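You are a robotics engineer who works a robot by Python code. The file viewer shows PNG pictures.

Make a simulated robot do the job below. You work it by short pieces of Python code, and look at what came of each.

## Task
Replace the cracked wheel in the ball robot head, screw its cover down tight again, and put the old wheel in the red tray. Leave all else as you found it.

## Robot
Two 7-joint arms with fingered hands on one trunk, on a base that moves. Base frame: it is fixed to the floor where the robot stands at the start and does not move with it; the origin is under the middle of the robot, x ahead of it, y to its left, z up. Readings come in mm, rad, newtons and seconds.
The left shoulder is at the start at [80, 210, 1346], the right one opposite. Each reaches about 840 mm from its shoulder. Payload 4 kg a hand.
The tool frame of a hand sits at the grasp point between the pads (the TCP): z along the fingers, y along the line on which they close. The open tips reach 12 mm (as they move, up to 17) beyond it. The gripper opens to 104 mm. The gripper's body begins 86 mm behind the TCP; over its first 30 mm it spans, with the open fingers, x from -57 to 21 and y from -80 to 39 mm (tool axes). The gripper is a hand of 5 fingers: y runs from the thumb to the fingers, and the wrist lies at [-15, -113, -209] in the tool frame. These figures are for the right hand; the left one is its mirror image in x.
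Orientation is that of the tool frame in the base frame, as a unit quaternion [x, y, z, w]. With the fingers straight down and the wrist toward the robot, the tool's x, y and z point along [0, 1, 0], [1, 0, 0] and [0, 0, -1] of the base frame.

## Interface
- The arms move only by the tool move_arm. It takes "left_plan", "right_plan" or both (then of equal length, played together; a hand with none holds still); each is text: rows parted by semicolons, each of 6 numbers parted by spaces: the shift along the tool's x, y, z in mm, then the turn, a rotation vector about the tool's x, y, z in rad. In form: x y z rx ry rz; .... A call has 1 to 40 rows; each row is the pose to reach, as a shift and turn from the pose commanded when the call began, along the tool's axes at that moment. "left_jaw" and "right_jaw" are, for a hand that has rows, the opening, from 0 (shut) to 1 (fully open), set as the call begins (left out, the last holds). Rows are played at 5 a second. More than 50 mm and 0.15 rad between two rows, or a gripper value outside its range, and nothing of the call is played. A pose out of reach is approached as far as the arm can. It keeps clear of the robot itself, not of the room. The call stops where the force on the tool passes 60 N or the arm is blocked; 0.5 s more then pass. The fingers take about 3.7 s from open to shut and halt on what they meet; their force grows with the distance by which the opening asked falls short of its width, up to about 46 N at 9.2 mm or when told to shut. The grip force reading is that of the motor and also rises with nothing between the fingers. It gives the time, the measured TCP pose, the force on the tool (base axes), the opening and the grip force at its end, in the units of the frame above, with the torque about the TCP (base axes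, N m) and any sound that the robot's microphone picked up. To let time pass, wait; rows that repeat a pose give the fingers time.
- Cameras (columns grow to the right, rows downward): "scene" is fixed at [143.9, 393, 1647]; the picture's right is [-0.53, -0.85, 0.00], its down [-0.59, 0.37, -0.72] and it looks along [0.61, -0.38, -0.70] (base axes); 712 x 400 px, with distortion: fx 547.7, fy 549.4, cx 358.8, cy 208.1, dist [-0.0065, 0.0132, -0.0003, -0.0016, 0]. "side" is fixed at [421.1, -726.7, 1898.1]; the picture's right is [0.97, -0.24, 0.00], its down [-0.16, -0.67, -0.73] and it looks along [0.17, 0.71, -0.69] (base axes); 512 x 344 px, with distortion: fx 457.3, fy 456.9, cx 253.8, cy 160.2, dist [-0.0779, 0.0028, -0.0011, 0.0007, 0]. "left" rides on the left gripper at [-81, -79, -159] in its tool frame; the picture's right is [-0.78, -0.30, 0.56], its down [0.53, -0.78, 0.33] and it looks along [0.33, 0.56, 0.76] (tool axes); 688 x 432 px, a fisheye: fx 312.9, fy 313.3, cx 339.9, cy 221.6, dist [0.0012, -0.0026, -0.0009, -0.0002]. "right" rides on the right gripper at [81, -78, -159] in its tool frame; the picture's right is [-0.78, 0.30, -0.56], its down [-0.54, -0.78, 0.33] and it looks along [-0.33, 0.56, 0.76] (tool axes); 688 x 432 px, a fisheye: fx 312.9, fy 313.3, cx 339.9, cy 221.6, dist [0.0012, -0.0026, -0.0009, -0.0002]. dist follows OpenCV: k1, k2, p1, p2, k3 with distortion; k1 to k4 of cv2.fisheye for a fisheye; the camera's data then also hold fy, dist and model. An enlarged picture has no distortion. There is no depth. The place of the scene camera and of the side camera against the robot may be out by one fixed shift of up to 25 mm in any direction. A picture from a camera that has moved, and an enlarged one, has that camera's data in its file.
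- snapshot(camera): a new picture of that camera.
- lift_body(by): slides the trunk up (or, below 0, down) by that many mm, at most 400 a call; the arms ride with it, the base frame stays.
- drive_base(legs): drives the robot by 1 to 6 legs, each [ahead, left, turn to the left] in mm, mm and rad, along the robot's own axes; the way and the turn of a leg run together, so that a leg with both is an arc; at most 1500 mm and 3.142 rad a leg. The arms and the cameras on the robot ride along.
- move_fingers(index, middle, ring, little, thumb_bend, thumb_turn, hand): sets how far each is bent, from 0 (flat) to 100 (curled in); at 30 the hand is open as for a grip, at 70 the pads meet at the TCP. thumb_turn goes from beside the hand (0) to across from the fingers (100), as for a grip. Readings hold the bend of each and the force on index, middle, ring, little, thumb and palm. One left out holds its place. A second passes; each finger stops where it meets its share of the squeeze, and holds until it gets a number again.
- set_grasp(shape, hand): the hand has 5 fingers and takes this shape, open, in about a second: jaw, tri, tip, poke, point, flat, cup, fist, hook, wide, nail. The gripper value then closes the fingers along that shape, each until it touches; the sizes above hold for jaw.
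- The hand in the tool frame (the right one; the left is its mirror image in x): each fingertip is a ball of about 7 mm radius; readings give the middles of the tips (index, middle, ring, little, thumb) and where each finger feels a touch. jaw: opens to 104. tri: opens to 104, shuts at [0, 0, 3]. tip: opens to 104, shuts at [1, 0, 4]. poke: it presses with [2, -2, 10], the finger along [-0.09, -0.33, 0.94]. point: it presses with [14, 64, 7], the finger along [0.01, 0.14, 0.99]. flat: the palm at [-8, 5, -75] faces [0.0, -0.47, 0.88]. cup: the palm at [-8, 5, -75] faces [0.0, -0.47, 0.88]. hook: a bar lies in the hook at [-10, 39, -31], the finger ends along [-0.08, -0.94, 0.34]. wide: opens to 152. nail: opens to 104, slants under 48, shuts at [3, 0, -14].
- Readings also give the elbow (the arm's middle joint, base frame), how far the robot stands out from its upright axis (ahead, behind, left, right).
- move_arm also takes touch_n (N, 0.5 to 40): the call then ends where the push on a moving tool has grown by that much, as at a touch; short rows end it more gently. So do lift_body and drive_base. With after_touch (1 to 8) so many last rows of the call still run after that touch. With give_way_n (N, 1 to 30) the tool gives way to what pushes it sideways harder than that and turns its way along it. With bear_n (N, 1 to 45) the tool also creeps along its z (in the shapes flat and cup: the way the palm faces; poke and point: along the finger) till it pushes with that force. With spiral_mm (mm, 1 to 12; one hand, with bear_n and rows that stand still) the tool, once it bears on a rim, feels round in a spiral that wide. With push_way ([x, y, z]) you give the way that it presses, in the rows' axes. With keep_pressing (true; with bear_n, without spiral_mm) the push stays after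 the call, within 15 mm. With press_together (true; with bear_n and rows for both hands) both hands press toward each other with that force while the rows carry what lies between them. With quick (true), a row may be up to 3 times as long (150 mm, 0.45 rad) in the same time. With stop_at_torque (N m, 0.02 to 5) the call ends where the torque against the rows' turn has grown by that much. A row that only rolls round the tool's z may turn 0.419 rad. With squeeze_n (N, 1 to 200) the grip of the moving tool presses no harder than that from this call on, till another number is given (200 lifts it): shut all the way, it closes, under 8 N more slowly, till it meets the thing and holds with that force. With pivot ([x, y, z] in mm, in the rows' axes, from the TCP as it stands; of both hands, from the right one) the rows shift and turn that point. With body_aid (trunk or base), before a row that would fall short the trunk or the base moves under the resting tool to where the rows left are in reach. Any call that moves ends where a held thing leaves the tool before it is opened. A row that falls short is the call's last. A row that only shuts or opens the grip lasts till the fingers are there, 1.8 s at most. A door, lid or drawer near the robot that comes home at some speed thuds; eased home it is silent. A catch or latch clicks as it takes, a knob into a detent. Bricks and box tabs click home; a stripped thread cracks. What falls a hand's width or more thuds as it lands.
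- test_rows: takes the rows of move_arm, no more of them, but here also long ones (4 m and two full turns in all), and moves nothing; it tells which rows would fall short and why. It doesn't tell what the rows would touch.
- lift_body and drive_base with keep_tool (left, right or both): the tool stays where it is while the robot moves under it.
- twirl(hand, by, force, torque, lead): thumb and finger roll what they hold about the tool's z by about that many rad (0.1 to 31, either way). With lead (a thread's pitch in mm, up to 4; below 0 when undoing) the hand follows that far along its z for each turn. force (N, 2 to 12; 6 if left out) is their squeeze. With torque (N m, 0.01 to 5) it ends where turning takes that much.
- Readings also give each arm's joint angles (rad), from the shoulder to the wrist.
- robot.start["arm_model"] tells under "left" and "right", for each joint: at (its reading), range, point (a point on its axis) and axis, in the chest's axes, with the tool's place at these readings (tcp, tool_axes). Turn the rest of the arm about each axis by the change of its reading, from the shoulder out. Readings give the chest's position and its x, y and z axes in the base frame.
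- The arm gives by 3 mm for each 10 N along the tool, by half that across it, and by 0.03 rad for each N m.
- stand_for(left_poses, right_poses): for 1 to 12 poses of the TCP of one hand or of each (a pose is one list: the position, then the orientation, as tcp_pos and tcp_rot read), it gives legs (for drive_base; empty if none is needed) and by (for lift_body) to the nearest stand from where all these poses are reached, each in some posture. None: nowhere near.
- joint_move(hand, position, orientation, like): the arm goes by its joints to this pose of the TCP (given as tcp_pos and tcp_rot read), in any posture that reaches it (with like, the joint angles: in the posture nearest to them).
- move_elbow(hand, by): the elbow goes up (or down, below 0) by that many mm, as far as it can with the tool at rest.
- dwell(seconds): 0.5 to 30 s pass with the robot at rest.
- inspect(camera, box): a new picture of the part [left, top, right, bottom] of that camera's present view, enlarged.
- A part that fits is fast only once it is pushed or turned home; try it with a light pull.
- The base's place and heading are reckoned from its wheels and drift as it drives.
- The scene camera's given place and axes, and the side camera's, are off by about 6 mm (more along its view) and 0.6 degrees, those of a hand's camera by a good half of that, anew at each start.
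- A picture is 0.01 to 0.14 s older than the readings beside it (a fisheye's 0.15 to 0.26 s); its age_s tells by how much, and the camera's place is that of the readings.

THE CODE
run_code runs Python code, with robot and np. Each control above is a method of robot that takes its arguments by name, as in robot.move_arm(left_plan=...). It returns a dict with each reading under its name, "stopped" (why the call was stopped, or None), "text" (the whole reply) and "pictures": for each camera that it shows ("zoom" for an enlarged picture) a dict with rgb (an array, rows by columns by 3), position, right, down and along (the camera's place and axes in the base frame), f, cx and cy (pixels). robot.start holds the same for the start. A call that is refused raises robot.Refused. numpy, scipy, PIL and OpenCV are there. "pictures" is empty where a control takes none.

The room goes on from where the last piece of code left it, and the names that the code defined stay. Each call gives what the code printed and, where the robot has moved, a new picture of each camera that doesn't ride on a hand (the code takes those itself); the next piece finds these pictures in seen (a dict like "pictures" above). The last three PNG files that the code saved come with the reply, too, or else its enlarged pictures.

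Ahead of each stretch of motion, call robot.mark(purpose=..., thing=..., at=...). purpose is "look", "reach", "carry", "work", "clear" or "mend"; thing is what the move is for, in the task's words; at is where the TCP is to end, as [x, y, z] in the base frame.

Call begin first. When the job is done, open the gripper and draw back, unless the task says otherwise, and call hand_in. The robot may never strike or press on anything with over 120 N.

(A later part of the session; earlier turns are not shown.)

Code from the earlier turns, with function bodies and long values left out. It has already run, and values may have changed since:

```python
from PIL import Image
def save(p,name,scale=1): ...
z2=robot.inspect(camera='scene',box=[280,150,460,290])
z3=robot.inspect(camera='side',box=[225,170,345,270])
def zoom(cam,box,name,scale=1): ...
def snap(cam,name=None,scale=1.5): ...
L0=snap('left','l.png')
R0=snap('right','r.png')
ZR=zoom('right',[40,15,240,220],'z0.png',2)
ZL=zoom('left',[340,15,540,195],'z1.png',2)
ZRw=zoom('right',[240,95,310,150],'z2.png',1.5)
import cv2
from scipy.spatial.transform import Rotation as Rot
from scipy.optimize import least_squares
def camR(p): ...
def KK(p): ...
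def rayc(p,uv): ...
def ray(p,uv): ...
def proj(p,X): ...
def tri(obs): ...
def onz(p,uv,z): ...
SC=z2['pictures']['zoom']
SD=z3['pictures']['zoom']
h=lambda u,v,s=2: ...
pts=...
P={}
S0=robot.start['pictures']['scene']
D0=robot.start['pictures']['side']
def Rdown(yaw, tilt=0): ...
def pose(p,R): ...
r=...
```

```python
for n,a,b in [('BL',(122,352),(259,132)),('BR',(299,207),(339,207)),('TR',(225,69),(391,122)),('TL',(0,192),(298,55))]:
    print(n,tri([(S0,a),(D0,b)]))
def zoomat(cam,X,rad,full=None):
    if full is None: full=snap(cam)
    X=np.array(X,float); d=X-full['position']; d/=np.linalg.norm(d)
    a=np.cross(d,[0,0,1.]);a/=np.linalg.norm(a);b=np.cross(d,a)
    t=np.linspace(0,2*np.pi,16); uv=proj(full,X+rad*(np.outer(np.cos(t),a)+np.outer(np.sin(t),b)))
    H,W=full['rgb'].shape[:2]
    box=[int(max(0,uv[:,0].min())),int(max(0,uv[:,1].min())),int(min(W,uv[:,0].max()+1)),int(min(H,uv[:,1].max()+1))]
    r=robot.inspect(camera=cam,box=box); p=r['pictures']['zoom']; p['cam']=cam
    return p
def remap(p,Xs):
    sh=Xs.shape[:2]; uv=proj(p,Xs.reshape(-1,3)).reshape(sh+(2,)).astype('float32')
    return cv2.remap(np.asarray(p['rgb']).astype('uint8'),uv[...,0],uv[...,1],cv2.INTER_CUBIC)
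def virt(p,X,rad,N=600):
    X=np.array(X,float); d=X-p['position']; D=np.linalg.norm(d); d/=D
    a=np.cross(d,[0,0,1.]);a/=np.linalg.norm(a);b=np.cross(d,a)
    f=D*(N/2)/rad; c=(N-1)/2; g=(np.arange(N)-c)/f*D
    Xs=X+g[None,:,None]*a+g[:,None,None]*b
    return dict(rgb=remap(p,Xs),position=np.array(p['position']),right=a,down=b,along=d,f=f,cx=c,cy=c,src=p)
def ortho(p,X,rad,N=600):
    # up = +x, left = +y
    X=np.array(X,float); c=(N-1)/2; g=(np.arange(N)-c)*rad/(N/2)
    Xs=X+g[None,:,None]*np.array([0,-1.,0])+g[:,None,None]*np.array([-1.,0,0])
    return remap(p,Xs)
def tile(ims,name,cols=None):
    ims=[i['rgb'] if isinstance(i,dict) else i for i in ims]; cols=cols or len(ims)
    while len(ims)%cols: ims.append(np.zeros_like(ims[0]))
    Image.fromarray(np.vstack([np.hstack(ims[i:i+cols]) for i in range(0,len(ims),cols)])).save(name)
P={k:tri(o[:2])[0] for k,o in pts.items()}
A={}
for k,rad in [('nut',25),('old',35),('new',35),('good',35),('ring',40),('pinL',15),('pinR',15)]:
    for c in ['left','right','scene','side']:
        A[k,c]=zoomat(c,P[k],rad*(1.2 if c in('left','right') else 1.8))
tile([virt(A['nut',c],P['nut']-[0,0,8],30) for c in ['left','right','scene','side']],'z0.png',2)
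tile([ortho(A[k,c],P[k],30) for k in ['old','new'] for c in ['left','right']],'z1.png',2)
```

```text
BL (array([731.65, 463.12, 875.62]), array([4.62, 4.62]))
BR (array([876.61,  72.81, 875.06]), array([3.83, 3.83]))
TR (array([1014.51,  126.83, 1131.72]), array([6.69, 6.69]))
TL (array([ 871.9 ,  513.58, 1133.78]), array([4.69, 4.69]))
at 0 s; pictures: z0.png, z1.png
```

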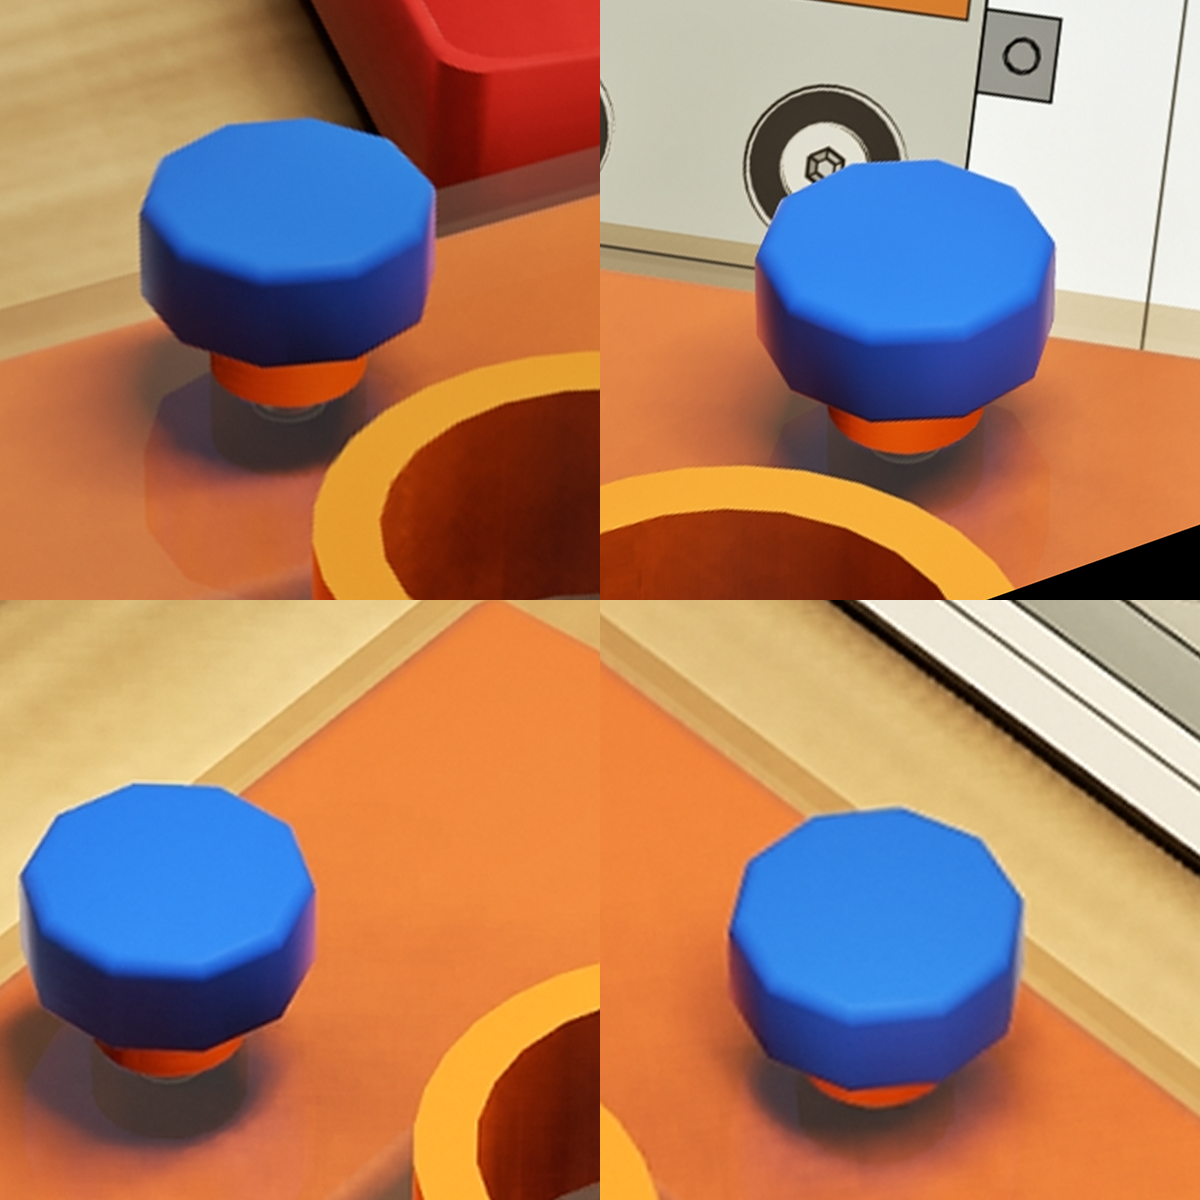

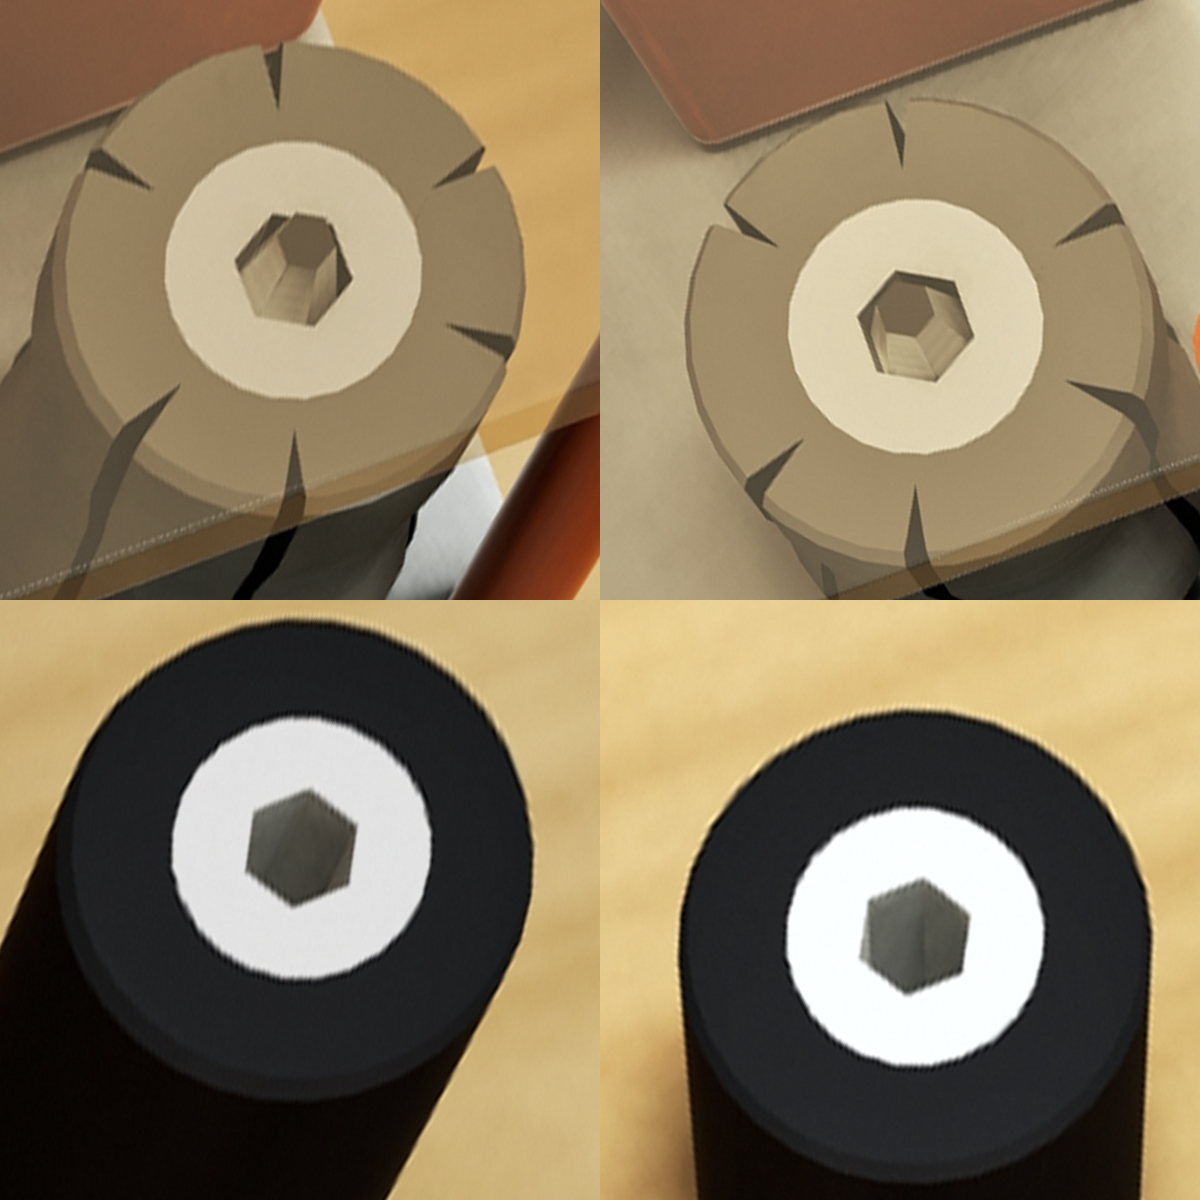

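```python
LOG=[]
def show(r,hands=('left','right')):
    global last
    last=r; LOG.append({k:v for k,v in r.items() if k!='pictures'})
    print('t',r['t'],'stopped:',r['stopped'])
    for hd in hands:
        R=Rot.from_quat(r[hd+'_tcp_rot']).as_matrix()
        print(' ',hd,'pos',np.array(r[hd+'_tcp_pos']),'yaw %.1f'%np.degrees(np.arctan2(R[1,1],R[0,1])),'z',np.round(R[:,2],3).tolist(),'F',r[hd+'_force'],'T',r[hd+'_ft_torque'],'w',r[hd+'_gripper_width'],'g',r[hd+'_grasp_force'],'ff',r[hd+'_finger forces'])
    std=set(robot.start.keys())
    for k in r:
        if k not in std: print('  +',k,r[k])
    for l in r['text'].split('\n'):
        if l.split(':')[0] not in r: print('  >',l)
x0,y0,h0=robot.start['robot x, y, heading']
th=np.radians(20)-h0
d=np.array([280-x0,-143-y0]); c,s=np.cos(h0),np.sin(h0); d=np.array([c*d[0]+s*d[1],-s*d[0]+c*d[1]])
V=np.array([[np.sin(th),-(1-np.cos(th))],[1-np.cos(th),np.sin(th)]])/th
a,l=np.linalg.solve(V,d); print(a,l,th)
robot.mark(purpose='reach',thing='thumb nut of the cover',at=[625,152,1124])
r=robot.drive_base(legs=[[float(a),float(l),float(th)]]); show(r); print(r['robot x, y, heading'],r['chest position'])
L1=snap('left','l.png'); R1=snap('right','r.png')
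```

```text
247.82242747557288 -190.90122089934496 0.3540658503988659
t 2.7 stopped: None
  left pos [ 625.5  157.3 1123.8] yaw 20.4 z [0.0, 0.0, -1.0] F [-0.7, -0.2, -0.1] T [-0.01, 0.0, 0.0] w 103.4 g 0.0 ff [0.0, 0.0, 0.0, 0.1, 0.0, 0.0]
  right pos [ 873.2 -183.4 1130.3] yaw 20.4 z [-0.002, 0.001, -1.0] F [0.1, 0.2, 0.5] T [0.0, 0.0, 0.01] w 103.9 g 0.1 ff [0.1, 0.0, 0.0, 0.0, 0.0, 0.1]
[280.3, -142.8, 0.355] [285.9, -142.0, 1346.3]
at 3 s; pictures: scene, side, l.png, r.png
```

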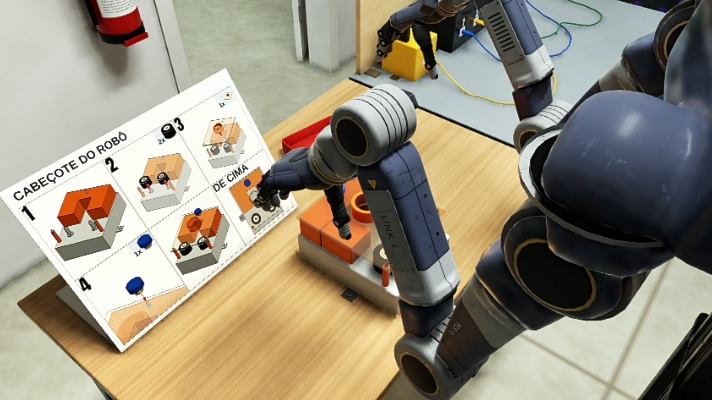

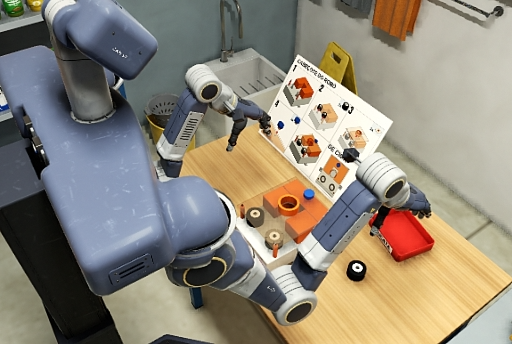

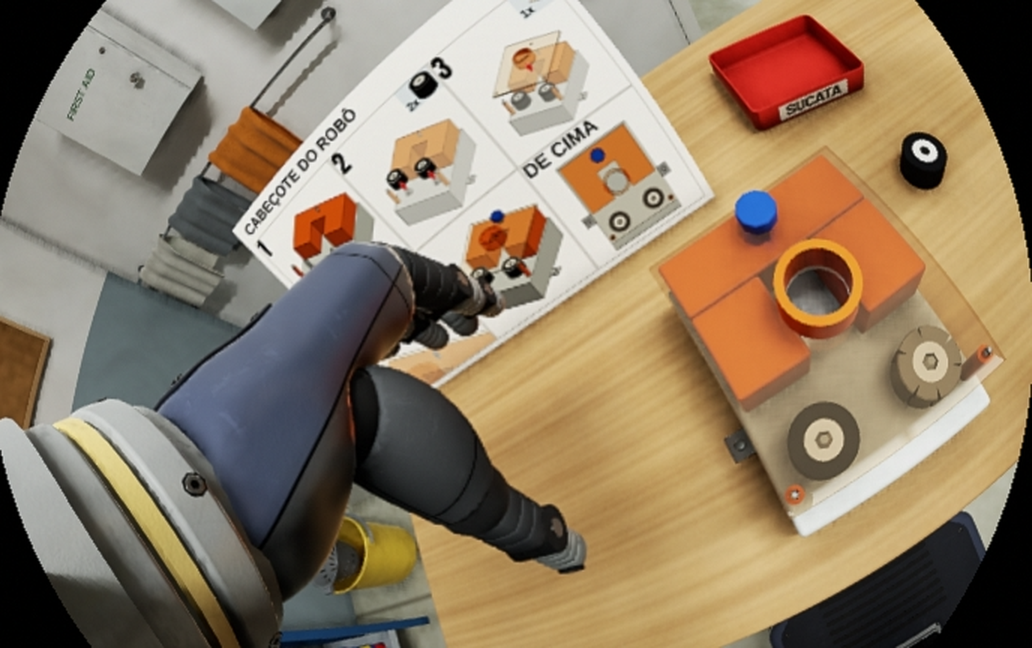

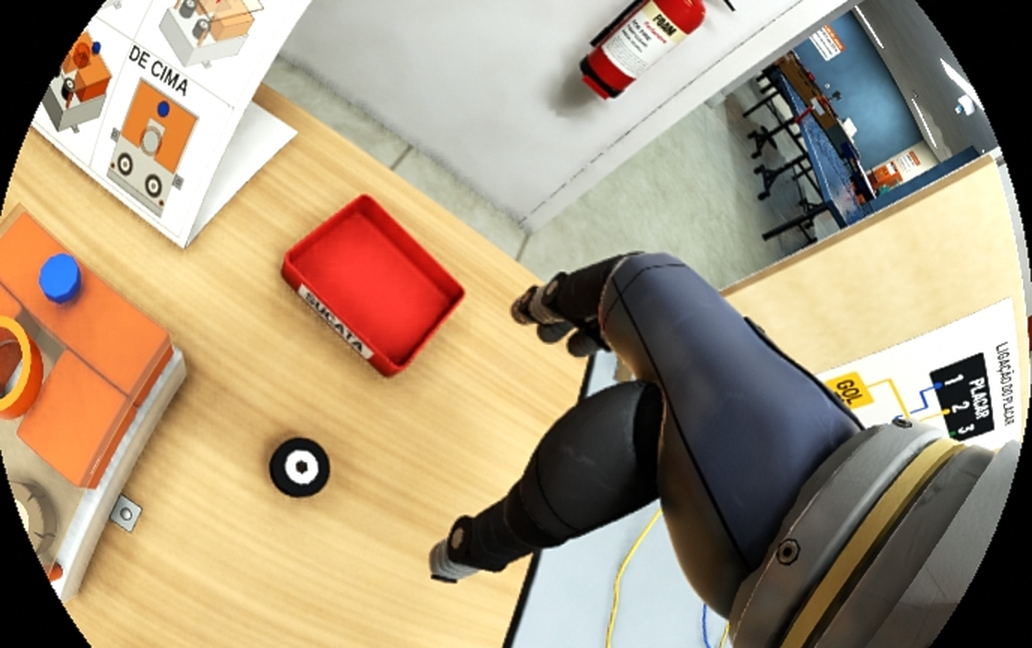

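```python
B={}
for k,rad in [('nut',28),('old',35),('new',38),('good',35),('ring',45),('pinL',18),('pinR',18)]:
    B[k,'left']=zoomat('left',P[k],rad,L1)
for k,rad in [('nut',28),('new',38)]:
    B[k,'right']=zoomat('right',P[k],rad,R1)
tile([ortho(p,P[k[0]],40,400) for k,p in B.items()],'z0.png',3)
for k,p in B.items(): print(k,p['f'],p['cx'],p['cy'],p['position'])
```

```text
('nut', 'left') 2553.8 -1227.8 1087.8 [ 582.2   53.2 1282.6]
('old', 'left') 1129.8 -1156.1 200.5 [ 582.2   53.2 1282.6]
('new', 'left') 1182.7 -1300.6 1049.8 [ 582.2   53.2 1282.6]
('good', 'left') 1536.9 -968.3 -142.3 [ 582.2   53.2 1282.6]
('ring', 'left') 1244.9 -705.9 500.2 [ 582.2   53.2 1282.6]
('pinL', 'left') 2566.5 -1597.4 -788.5 [ 582.2   53.2 1282.6]
('pinR', 'left') 1505.3 -2215.4 207.7 [ 582.2   53.2 1282.6]
('nut', 'right') 1162.2 2083.1 568.2 [ 771.8 -132.6 1289.1]
('new', 'right') 2460.0 1555.0 -463.4 [ 771.8 -132.6 1289.1]
at 3 s; pictures: z0.png
```

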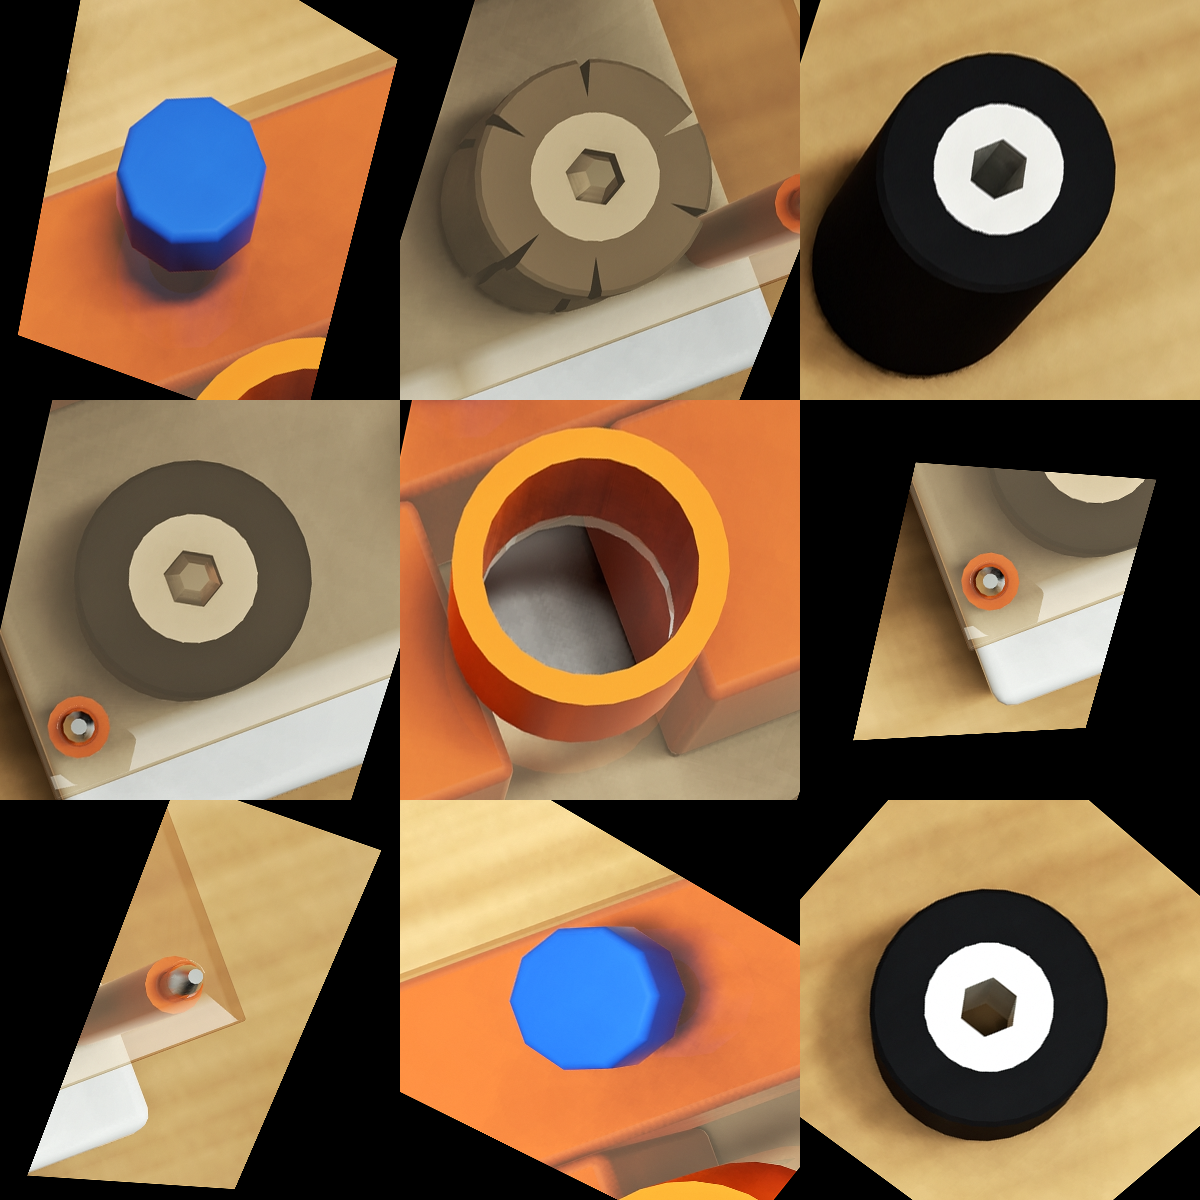

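```python
from scipy import ndimage as ndi
def sample(p,Xs):
    return remap(p,Xs).astype(float)
def fitcircle(p,X,r0,sign=-1,search=6,chan=None,Rp=np.eye(3),it=4,angs=None):
    # circle on the plane through X (axes Rp[:,0],Rp[:,1]); sign -1: brighter inside
    X=np.array(X,float); r=r0
    t=np.linspace(0,2*np.pi,120,endpoint=False) if angs is None else np.radians(angs)
    U=np.outer(np.cos(t),Rp[:,0])+np.outer(np.sin(t),Rp[:,1])
    g=lambda im: im.mean(-1) if chan is None else im@np.array(chan,float)
    if search>0:
        best=None; off=np.arange(-search,search+.01,0.5)
        O=(off[:,None,None]*Rp[:,0]+off[None,:,None]*Rp[:,1]).reshape(-1,3)
        a=g(sample(p,X+O[:,None,:]+U[None]*(r0-.7))); b=g(sample(p,X+O[:,None,:]+U[None]*(r0+.7)))
        sc=np.clip(sign*(b-a),-30,30).mean(1); X=X+O[sc.argmax()]
    for i in range(it):
        w=1.5 if i==0 else .8
        rr=np.arange(r-w,r+w,0.04)
        im=g(sample(p,X+U[:,None,:]*rr[None,:,None]))
        d=sign*ndi.gaussian_filter1d(im,4,axis=1,order=1,mode='nearest')
        re=rr[d.argmax(1)]; ok=d.max(1)>0.3*np.median(d.max(1))
        f=lambda q:(np.hypot(re*np.cos(t)-q[0],re*np.sin(t)-q[1])-q[2])[ok]
        s=least_squares(f,[0,0,r],loss='cauchy',f_scale=.1); X=X+s.x[0]*Rp[:,0]+s.x[1]*Rp[:,1]; r=s.x[2]
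    return X,r,np.median(abs(s.fun))
def bluemask(im):
    im=im.astype(float); return (im[...,2]>im[...,0]*1.0+12)&(im[...,2]>im[...,1]*1.25)
def nutcontour(p,X,rad=30):
    v=virt(p,X,rad,600); m=bluemask(v['rgb']).astype('uint8'); m=cv2.morphologyEx(m,cv2.MORPH_OPEN,np.ones((5,5),'uint8'))
    c=max(cv2.findContours(m,cv2.RETR_EXTERNAL,cv2.CHAIN_APPROX_NONE)[0],key=cv2.contourArea)[::4,0,:].astype(float)
    return v,c
def nutverts(X,ph,Rn,H,R=np.eye(3),b=1.0):
    t=ph+np.arange(10)*np.pi/5; U=np.stack([np.cos(t),np.sin(t),0*t],1); z=np.array([0,0,1.])
    return X+np.vstack([U*(Rn-b),U*Rn-b*z,U*Rn-(H-b)*z,U*(Rn-b)-H*z])@R.T
from scipy.spatial import ConvexHull
def hulldist(uv,c):
    e=ConvexHull(uv).equations; return (c@e[:,:2].T+e[:,2]).max(1)
def fitnut(p,X,free=False):
    v,c=nutcontour(p,X-np.array([0,0,5])); X0=onz(v,c.mean(0),X[2]-6)+[0,0,6]; best=None
    for ph in np.radians([0,12,24]):
        f=lambda q:hulldist(proj(v,nutverts(np.array([q[0],q[1],X[2]]),q[2],q[3],q[4])),c)
        s=least_squares(f,[X0[0],X0[1],ph,15,12],loss='cauchy',f_scale=1)
        if best is None or s.cost<best.cost: best=s
    q=best.x; return np.array([q[0],q[1],X[2]]),np.degrees(q[2])%36,q[3],q[4],np.median(abs(best.fun))
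OBS=[]  # (point, cam, view id, stand, picture, uv)
def addobs(k,p,view,stand,X=None):
    X=P[k] if X is None else X
    sr=6 if p['cam'] in('left','right') else 18
    if k in('old','new','good'): o=fitcircle(p,X,12.9,search=sr)
    elif k=='ring':
        o=fitcircle(p,X,21.7,sign=1,chan=[0,1,0],search=sr)
    elif k=='nut': o=fitnut(p,X)
    else: return
    print(k,p['cam'],view,o[0],np.round(o[1:],2)); OBS.append((k,p['cam'],view,stand,p,proj(p,o[0])))
for (k,c),p in A.items():
    if c in('left','right'): addobs(k,p,c+'0',0)
for (k,c),p in B.items(): addobs(k,p,c+'1',1)
```

```text
nut left left0 [ 767.98   36.94 1010.52] [20.52 14.69 11.96  1.04]
nut right right0 [ 759.65   35.94 1010.52] [19.68 14.7  11.93  0.69]
old left left0 [644.52 -52.44 977.63] [12.84  0.04]
old right right0 [638.89 -54.68 977.63] [12.73  0.04]
new left left0 [ 842.89 -153.82  911.43] [12.97  0.04]
new right right0 [ 834.03 -155.2   911.43] [12.86  0.04]
good left left0 [614.    29.12 977.75] [12.82  0.04]
good right right0 [609.3   26.41 977.75] [12.72  0.04]
ring left left0 [ 697.56   14.48 1018.3 ] [21.54  0.04]
ring right right0 [ 692.34   10.23 1018.3 ] [21.3   0.04]
nut left left1 [ 766.74   38.36 1010.52] [20.62 14.85 12.12  0.61]
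old left left1 [646.19 -52.16 977.63] [12.89  0.04]
new left left1 [ 843.84 -153.41  911.43] [13.04  0.04]
good left left1 [615.54  29.66 977.75] [12.87  0.04]
ring left left1 [ 700.28   15.   1018.3 ] [21.64  0.04]
nut right right1 [ 760.11   40.57 1010.52] [19.86 14.87 11.97  0.38]
new right right1 [ 836.27 -151.49  911.43] [12.92  0.04]
at 3 s; pictures: none, as the robot has not moved
```

```python
def tcp(r,hd): return np.array(r[hd+'_tcp_pos'],float),Rot.from_quat(r[hd+'_tcp_rot']).as_matrix()
def tips(r,hd):
    p,R=tcp(r,hd); return p+np.array(r[hd+'_fingertips'])@R.T
def circ(v,X,rad,col=(255,0,0)):
    uv=proj(v,X); rp=rad*v['f']/np.linalg.norm(X-v['position'])
    cv2.circle(v['rgb'],tuple(int(round(a*16)) for a in uv),int(rp*16),col,1,cv2.LINE_AA,4); cv2.drawMarker(v['rgb'],tuple(int(round(a)) for a in uv),col,0,8)
ims=[];FT={}
for hd,full in (('left',L1),('right',R1)):
    T=tips(last,hd); print(last[hd+'_fingertips'])
    p,R=tcp(last,hd); print('cam in tool',R.T@(full['position']-p),np.round(R.T@camR(full),4).tolist())
    for i in (0,4):
        z=zoomat(hd,T[i],28,full); FT[hd,i]=z; v=virt(z,T[i],22,600)
        for j in range(5): circ(v,T[j],7)
        if hd=='right': v['rgb']=v['rgb'][:,::-1]
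        ims.append(v)
tile(ims,'z0.png',2)
r1=last
```

```text
[[-6.0, 58.3, 3.0], [10.2, 59.2, 3.5], [28.4, 60.8, 0.0], [43.2, 56.4, -19.1], [0.1, -58.7, 1.7]]
cam in tool [ -82.53  -76.82 -158.8 ] [[-0.776, 0.5341, 0.3356], [-0.2966, -0.7784, 0.5533], [0.5567, 0.3298, 0.7624]]
[[6.3, 58.5, 2.9], [-11.4, 58.7, 3.8], [-27.6, 58.8, 0.8], [-42.7, 56.5, -19.1], [0.2, -58.5, 2.3]]
cam in tool [  83.17  -77.57 -158.58] [[-0.7762, -0.535, -0.3336], [0.2969, -0.777, 0.5552], [-0.5562, 0.3319, 0.7619]]
at 3 s; pictures: z0.png
```

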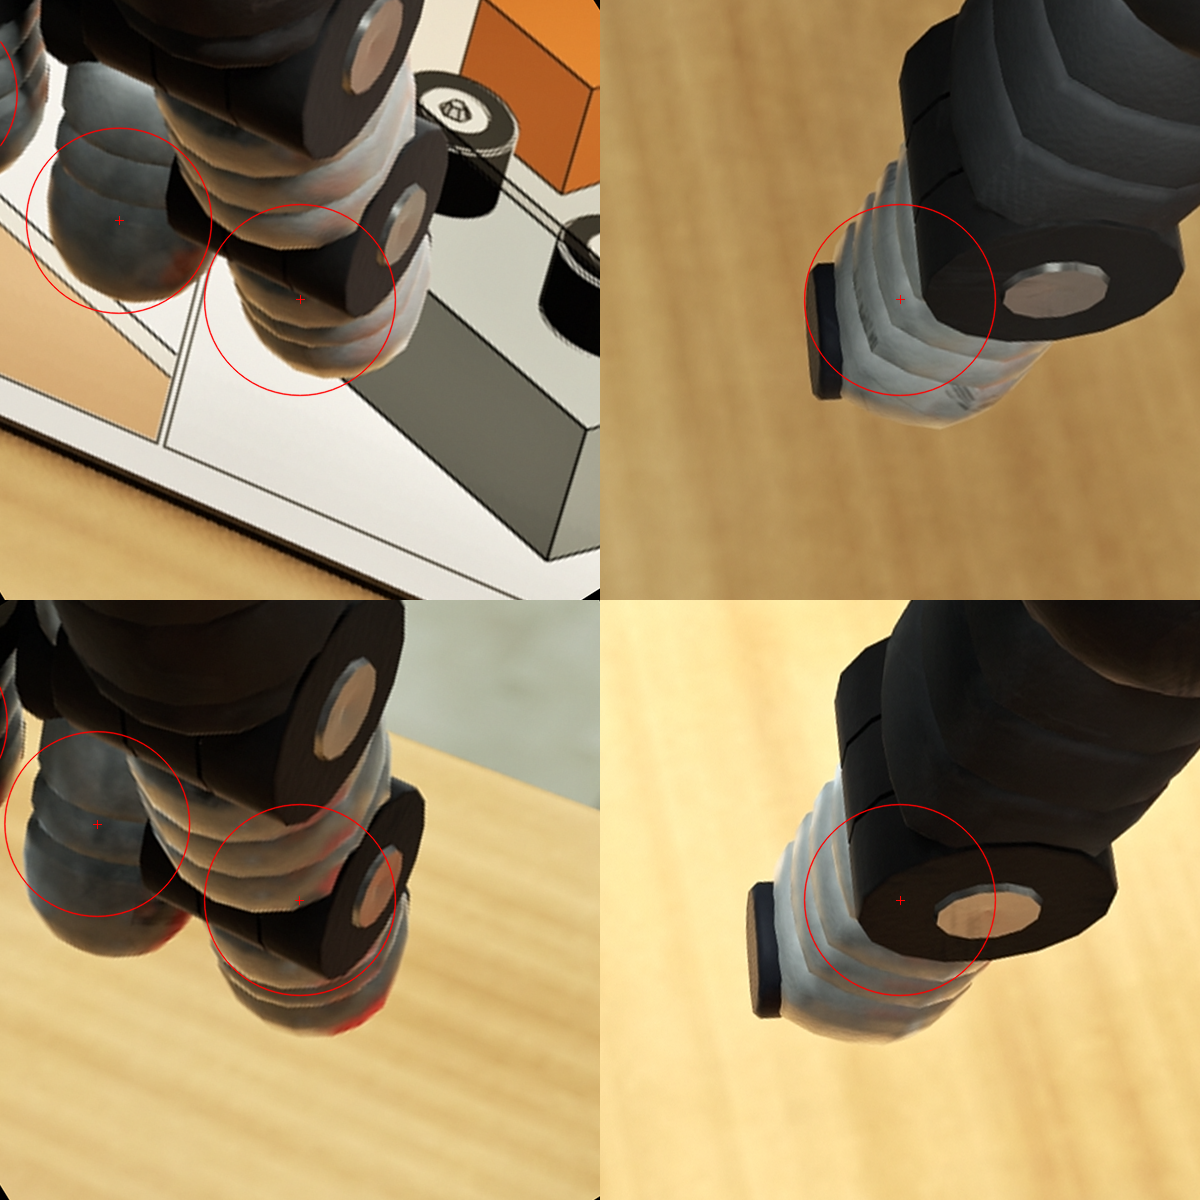

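```python
from scipy.spatial.transform import Slerp
cmd={'left':[np.array(last['left_tcp_pos'])+[.7,0,0],Rdown(20.4)],'right':[np.array(last['right_tcp_pos'])+[0,.7,0],Rdown(20.4)]}
RES={'left':[],'right':[]}
def rows_from(hd,poses):
    p0,R0_=cmd[hd]
    return '; '.join(' '.join('%.3f'%a for a in R0_.T@(p-p0))+' '+' '.join('%.5f'%a for a in Rot.from_matrix(R0_.T@R).as_rotvec()) for p,R in poses)
def path(hd,p1,R1=None,via=(),step=35,rstep=.11,n=None,ease=True,rspan=(0,1),smooth=25):
    p0,R0_=cmd[hd]; R1=R0_ if R1 is None else R1
    W=np.array([p0]+[np.array(v,float) for v in via]+[np.array(p1,float)])
    L=np.r_[0,np.cumsum(np.linalg.norm(np.diff(W,axis=0),axis=1))+1e-6]
    s=np.linspace(0,L[-1],400); C=np.stack([np.interp(s,L,W[:,i]) for i in range(3)],1)
    if len(via):
        sg=min(60,smooth/2/L[-1]*400); E=np.vstack([2*C[0]-C[:0:-1],C,2*C[-1]-C[-2::-1]])
        C=ndi.gaussian_filter1d(E,sg,axis=0)[399:799]
    rv=Rot.from_matrix(R0_.T@R1).as_rotvec(); ang=np.linalg.norm(rv)/(rspan[1]-rspan[0])
    k=1.3 if ease else 1
    if n is None: n=int(max(1,np.ceil(k*L[-1]/step),np.ceil(k*ang/rstep)))
    u=np.arange(1,n+1)/n
    if ease: u=0.4*u+0.6*(3*u**2-2*u**3)
    out=[]
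    for a in u:
        b=np.clip((a-rspan[0])/(rspan[1]-rspan[0]),0,1)
        out.append((np.array([np.interp(a*399,np.arange(400),C[:,i]) for i in range(3)]),R0_@Rot.from_rotvec(rv*b).as_matrix()))
    return out
def play(hd,poses,jaw=None,**kw):
    a={hd+'_plan':rows_from(hd,poses)}
    if jaw is not None: a[hd+'_jaw']=float(jaw)
    r=robot.move_arm(**a,**kw); show(r,(hd,))
    cmd[hd]=[poses[-1][0].copy(),poses[-1][1].copy()]
    p,R=tcp(r,hd); e=p-cmd[hd][0]; er=np.degrees(Rot.from_matrix(R@cmd[hd][1].T).as_rotvec())
    RES[hd].append(np.r_[e,er]); print('  meas-cmd',e,er)
    return r
def test(hd,poses):
    print(robot.test_rows(**{hd+'_plan':rows_from(hd,poses)})['text'])
ps=path('left',[764,39,1050],Rdown(-20),via=[[745,55,1105]])
test('left',ps)
robot.mark(purpose='reach',thing='thumb nut of the cover',at=[764,39,1008])
r=robot.set_grasp(shape='tip',hand='left'); show(r,('left',)); print(r['left_fingertips'])
r=play('left',ps,jaw=46/104); print(r['left_fingertips'],r['left_joint angles'],r['pictures'].keys())
L2=snap('left','l.png'); R2=snap('right','r.png')
```

```text
every row is in reach
left fingertips at the last pose, as now bent (base frame): [[815.0, 13.0, 1047.0], [822.0, 29.0, 1046.0], [829.0, 45.0, 1050.0], [831.0, 60.0, 1069.0], [707.0, 59.0, 1048.0]]
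t 3.6 stopped: None
  left pos [ 625.   157.3 1123.8] yaw 20.4 z [0.0, 0.0, -1.0] F [0.2, -0.1, -0.1] T [-0.02, 0.01, 0.02] w 103.8 g 0.2 ff [0.0, 0.0, 0.0, 0.0, 0.0, 0.0]
[[-1.4, 58.2, 2.3], [8.9, -3.1, -45.8], [24.8, -6.8, -54.1], [36.4, -8.7, -56.2], [0.1, -58.7, 1.7]]
t 6.7 stopped: None
  left pos [ 763.4   40.5 1050.1] yaw -20.0 z [-0.003, 0.0, -1.0] F [-0.2, 0.2, -0.5] T [-0.03, -0.01, -0.04] w 45.9 g 0.1 ff [0.0, 0.0, 0.0, 0.0, 0.0, 0.0]
  + left joints allow a turn about the tool's z of [2.269, -2.967]
  meas-cmd [-0.6  1.5  0.1] [0.03 0.16 0.05]
[[0.3, 30.8, 4.3], [9.1, -3.4, -46.7], [24.9, -7.0, -55.0], [36.0, -8.1, -62.3], [-0.4, -30.6, 3.6]] [-0.211, 0.541, -0.161, 1.623, 0.276, -1.532, -0.248] dict_keys([])
at 7 s; pictures: scene, side, l.png, r.png
```

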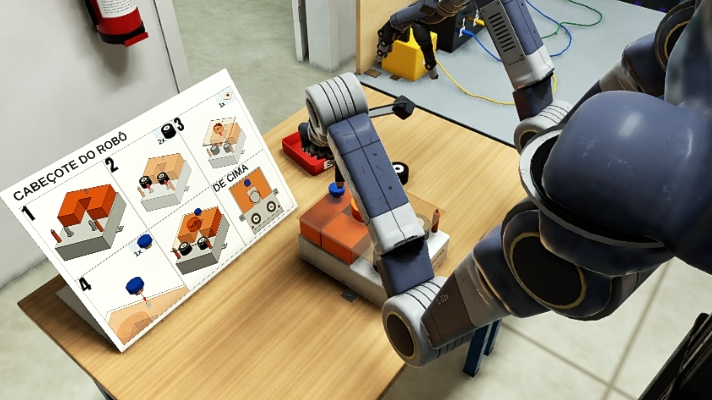

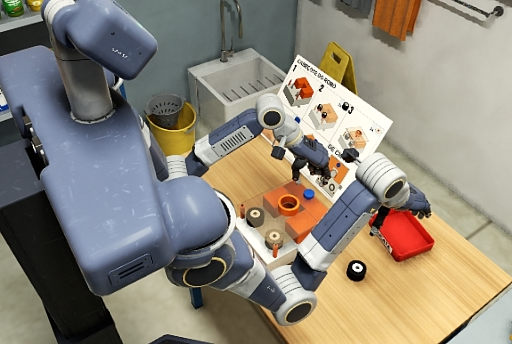

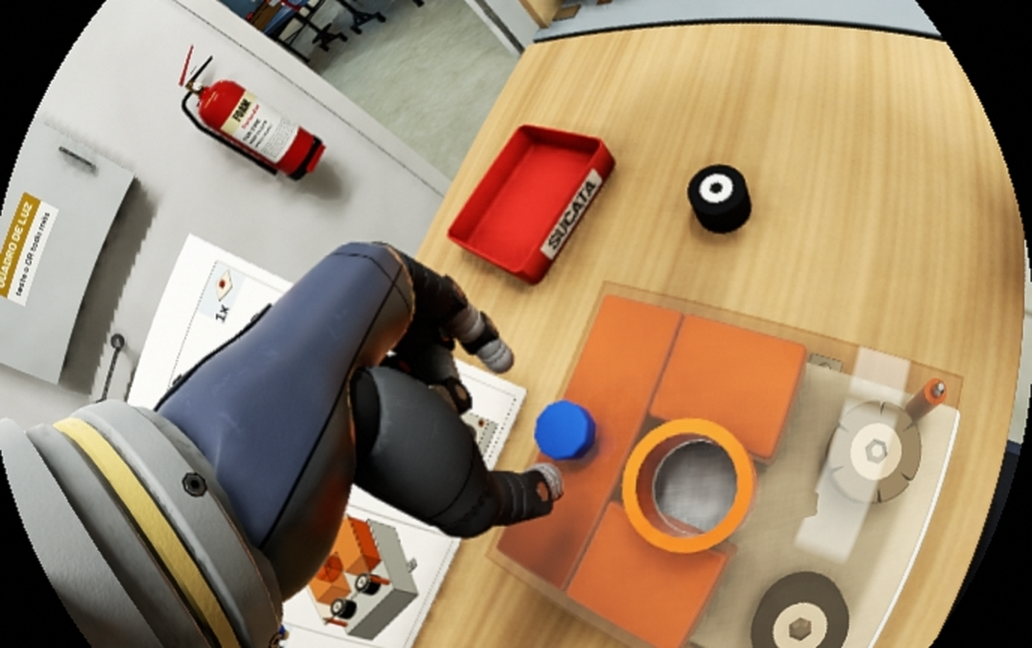

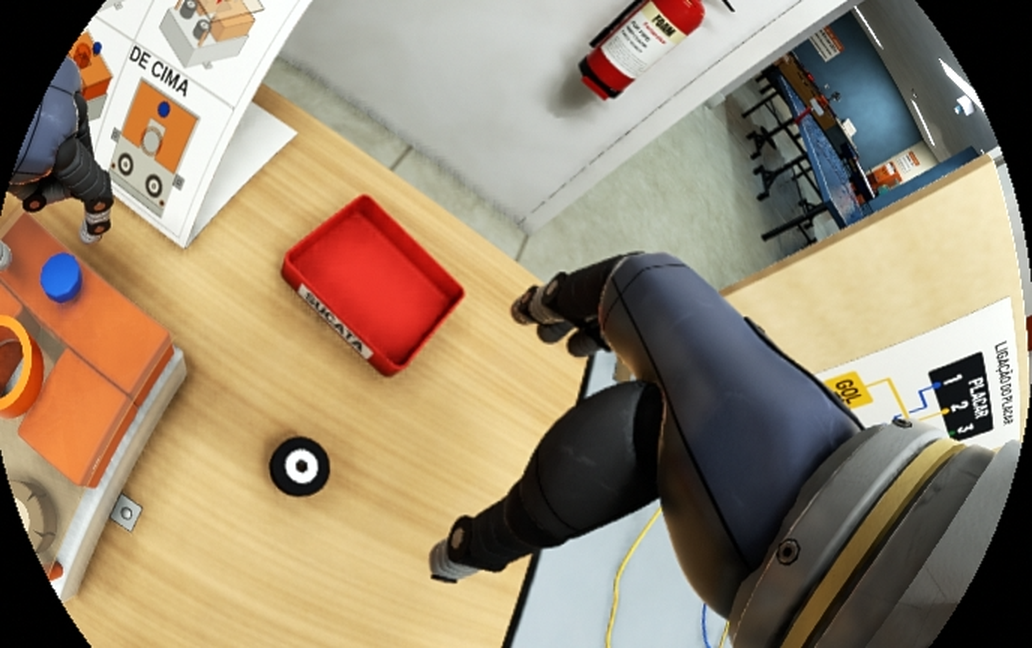

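```python
r2=last
for k,rad in [('nut',28),('old',35),('new',38),('ring',45)]:
    addobs(k,zoomat('left',P[k],rad,L2),'left2',1)
for k,c in [('nut','scene'),('old','scene'),('new','scene'),('ring','scene'),('nut','side'),('old','side'),('new','side'),('ring','side'),('good','side')]:
    addobs(k,A[k,c],c,0)
MOUNT={'left':(np.array([-81.2,-78.5,-158.8]),np.array([[-0.776,0.5341,0.3350],[-0.2966,-0.7778,0.5548],[0.5567,0.3308,0.7618]])),
       'right':(np.array([81.3,-78.3,-158.8]),np.array([[-0.776,-0.5341,-0.3345],[0.2966,-0.7775,0.5550],[-0.5565,0.3315,0.7618]]))}
for k in MOUNT: MOUNT[k]=(MOUNT[k][0],Rot.from_matrix(MOUNT[k][1]).as_matrix())
def dcam(hd,i,uv):
    v=virt(FT[hd,i],tips(r1,hd)[i],22,600); return camR(FT[hd,i]).T@ray(v,uv)[1]
MIR=[(dcam('left',4,(457,293)),dcam('right',4,(211,315))),(dcam('left',0,(403,218)),dcam('right',0,(220,286))),(dcam('left',0,(374,55)),dcam('right',0,(258,115)))]
EXTRA=[]
def bundle(verbose=True):
    global CAL,PB,VIEW
    keys=sorted({o[0] for o in OBS}); views=sorted({o[2] for o in OBS if o[1] in('left','right')}); cams=['left','right','scene','side']
    pre=[(o[0],o[1],o[2],o[3],np.array(o[4]['position'],float),camR(o[4]),rayc(o[4],o[5])) for o in OBS]
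    def unpack(x):
        i=0;pt={};cal={};vw={}
        for k in keys: pt[k]=x[i:i+3];i+=3
        for c in cams: cal[c]=x[i:i+6];i+=6
        for v in views: vw[v]=x[i:i+6];i+=6
        return pt,cal,vw,x[i:i+3]
    rv=lambda a:Rot.from_rotvec(np.radians(a)).as_matrix()
    def f(x):
        pt,cal,vw,od=unpack(x);out=[]
        for k,c,v,st,o,R,d in pre:
            o=o+R@cal[c][:3];R=R@rv(cal[c][3:])
            if v in vw:
                o=o+vw[v][:3];R=rv(vw[v][3:])@R
                if st==0: Q=rv([0,0,od[2]]);o=Q@o+[od[0],od[1],0];R=Q@R
            e=pt[k]-o; out+=list(np.cross(e,R@d)/.12)
        for c in cams: out+=list(cal[c][:3]/(2 if c in('left','right') else 12))+list(cal[c][3:]/(.22 if c in('left','right') else .4))
        for v in views: out+=list(vw[v][:3]/.6)+list(vw[v][3:]/.08)
        out+=[od[0]/3,od[1]/3,od[2]/.3]
        for dl,dr in MIR:
            rs=[]
            for hd,d in(('left',dl),('right',dr)):
                m,R=MOUNT[hd]; o=m+R@cal[hd][:3]; d=R@rv(cal[hd][3:])@d
                if hd=='right': o=o*[-1,1,1]; d=d*[-1,1,1]
                rs.append((o,d))
            D=160 if dl is MIR[0][0] else 205
            out+=list(np.cross(rs[0][0]+rs[0][1]*D-rs[1][0],rs[1][1])/.5)
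        out.append((pt['old'][2]-pt['good'][2])/.1)
        for g in EXTRA: out+=list(g(pt,cal,vw))
        return np.array(out)
    x0=np.r_[np.concatenate([P[k] for k in keys]),np.zeros(24+6*len(views)+3)]
    s=least_squares(f,x0); PB,CAL,VIEW,od=unpack(s.x)
    sd=unpack(np.sqrt(np.diag(np.linalg.inv(s.jac.T@s.jac))))
    if verbose:
        print('cost',s.cost,'odo',od)
        for k in keys: print(k,PB[k],sd[0][k])
        for c in cams: print(c,CAL[c],sd[1][c])
        for v in views: print(v,VIEW[v])
bundle()
def fix(p,cam=None):
    cam=cam or p['cam']; q=dict(p); R=camR(p); q['position']=p['position']+R@CAL[cam][:3]; R=R@Rot.from_rotvec(np.radians(CAL[cam][3:])).as_matrix()
    q['right'],q['down'],q['along']=R.T; q['cam']=cam; return q
T=tips(r2,'left'); ims=[]
for c in ['left','right','side','scene']:
    X=np.array([764,39,1035.]); v=virt(fix(zoomat(c,X,65)),X,55,650)
    circ(v,T[0],7);circ(v,T[4],7);circ(v,PB['nut'],1); ims.append(v)
tile(ims,'z0.png',2)
```

```text
nut left left2 [ 764.65   36.68 1010.52] [20.42 14.88 11.65  0.48]
old left left2 [645.77 -54.16 977.63] [12.81  0.04]
new left left2 [ 841.41 -154.77  911.43] [12.94  0.04]
ring left left2 [ 699.9    12.33 1018.3 ] [21.42  0.04]
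nut scene scene [ 762.51   50.36 1010.52] [20.54 14.37 11.77  0.54]
old scene scene [643.29 -36.44 977.63] [12.69  0.04]
new scene scene [ 839.75 -138.27  911.43] [12.84  0.05]
ring scene scene [ 695.45   30.25 1018.3 ] [21.27  0.04]
nut side side [ 754.27   30.18 1010.52] [20.24 14.41 12.27  0.52]
old side side [635.66 -60.6  977.63] [12.76  0.04]
new side side [ 828.31 -159.73  911.43] [12.83  0.04]
ring side side [ 690.      3.97 1018.3 ] [21.36  0.05]
good side side [606.12  20.73 977.75] [12.73  0.04]
cost 11.934089626492282 odo [0.39 0.1  0.12]
good [612.78  30.21 975.35] [1.04 0.79 1.95]
new [ 838.38 -152.22  911.81] [1.53 0.67 2.2 ]
nut [ 761.45   38.43 1012.29] [1.31 0.72 1.87]
old [643.15 -51.84 975.34] [1.05 0.58 1.95]
ring [ 698.     15.09 1015.26] [1.14 0.67 1.84]
left [ 0.46  3.05 -0.44  0.1   0.01  0.19] [1.04 0.91 1.29 0.11 0.1  0.09]
right [ 1.6  -0.    0.71  0.26 -0.05 -0.06] [1.05 0.94 1.32 0.11 0.11 0.1 ]
scene [  9.94  -9.06 -10.87  -0.27   0.07   0.05] [2.03 2.   3.54 0.1  0.1  0.13]
side [ 1.57 -4.2  -5.21  0.15  0.06 -0.53] [3.84 4.12 4.2  0.19 0.18 0.09]
left0 [-0.15 -0.13  0.23 -0.05  0.   -0.04]
left1 [ 0.45  0.17 -0.74  0.02  0.03 -0.03]
left2 [-0.45  0.27  0.51  0.02 -0.04  0.04]
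right0 [ 0.17  0.14  0.27  0.05 -0.03  0.03]
right1 [-0.   -0.43 -0.31 -0.05  0.   -0.  ]
at 7 s; pictures: z0.png
```

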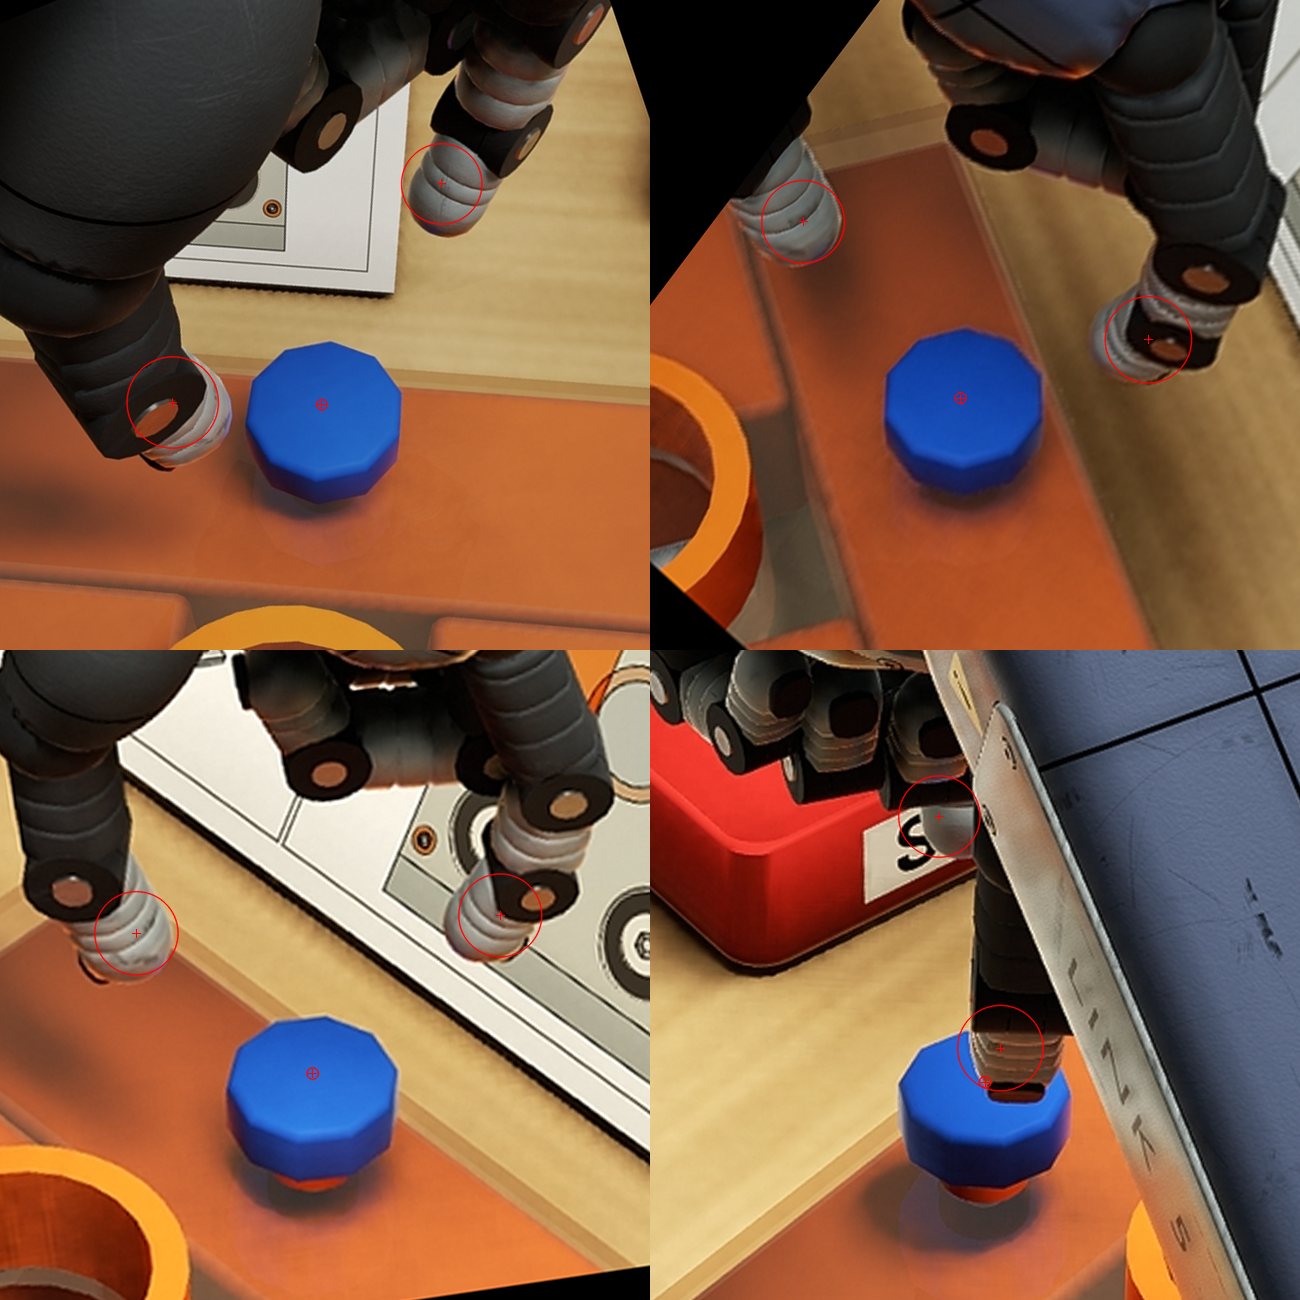

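```python
def tcpcam(p,hd):
    m,Rm=MOUNT[hd]; R=camR(p)@Rm.T; return p['position']-R@m,R
print(tcpcam(L2,'left')[0]-cmd['left'][0])
r=play('left',path('left',[762.0,37.5,1009.7],step=14))
def look(X,rad,cams=('left','right','side','scene'),marks=(),name='z0.png',N=650,cols=2):
    X=np.array(X,float); ims=[]; out={}
    for c in cams:
        try:
            full=fix(snap(c),c); z=zoomat(c,X,rad*1.2,full); zf=fix(z); zf['raw']=z; v=virt(zf,X,rad,N); out[c]=zf; zf['virt']=v
            for m,rr in marks: circ(v,np.array(m,float),rr)
            ims.append(v)
        except Exception as e: print(c,'no view',str(e)[:80])
    tile(ims,name,min(cols,len(ims))); return out
T=tips(r,'left')
V3=look(PB['nut']-[0,0,5],45,marks=[(T[0],7),(T[4],7),(PB['nut'],1)])
r3=r; print(tcpcam(V3['left']['raw'],'left')[0])
```

```text
[-0.26 -1.52 -0.17]
t 7.8 stopped: None
  left pos [ 760.5   38.1 1009.2] yaw -20.0 z [-0.004, -0.001, -1.0] F [0.1, -0.4, -0.4] T [0.01, -0.01, 0.03] w 45.9 g 0.1 ff [0.0, 0.1, 0.0, 0.0, 0.0, 0.0]
  + left joints allow a turn about the tool's z of [2.443, -3.142]
  meas-cmd [-1.5  0.6 -0.5] [-0.04  0.25  0.05]
[ 760.33   36.14 1009.01]
at 8 s; pictures: scene, side, z0.png
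```

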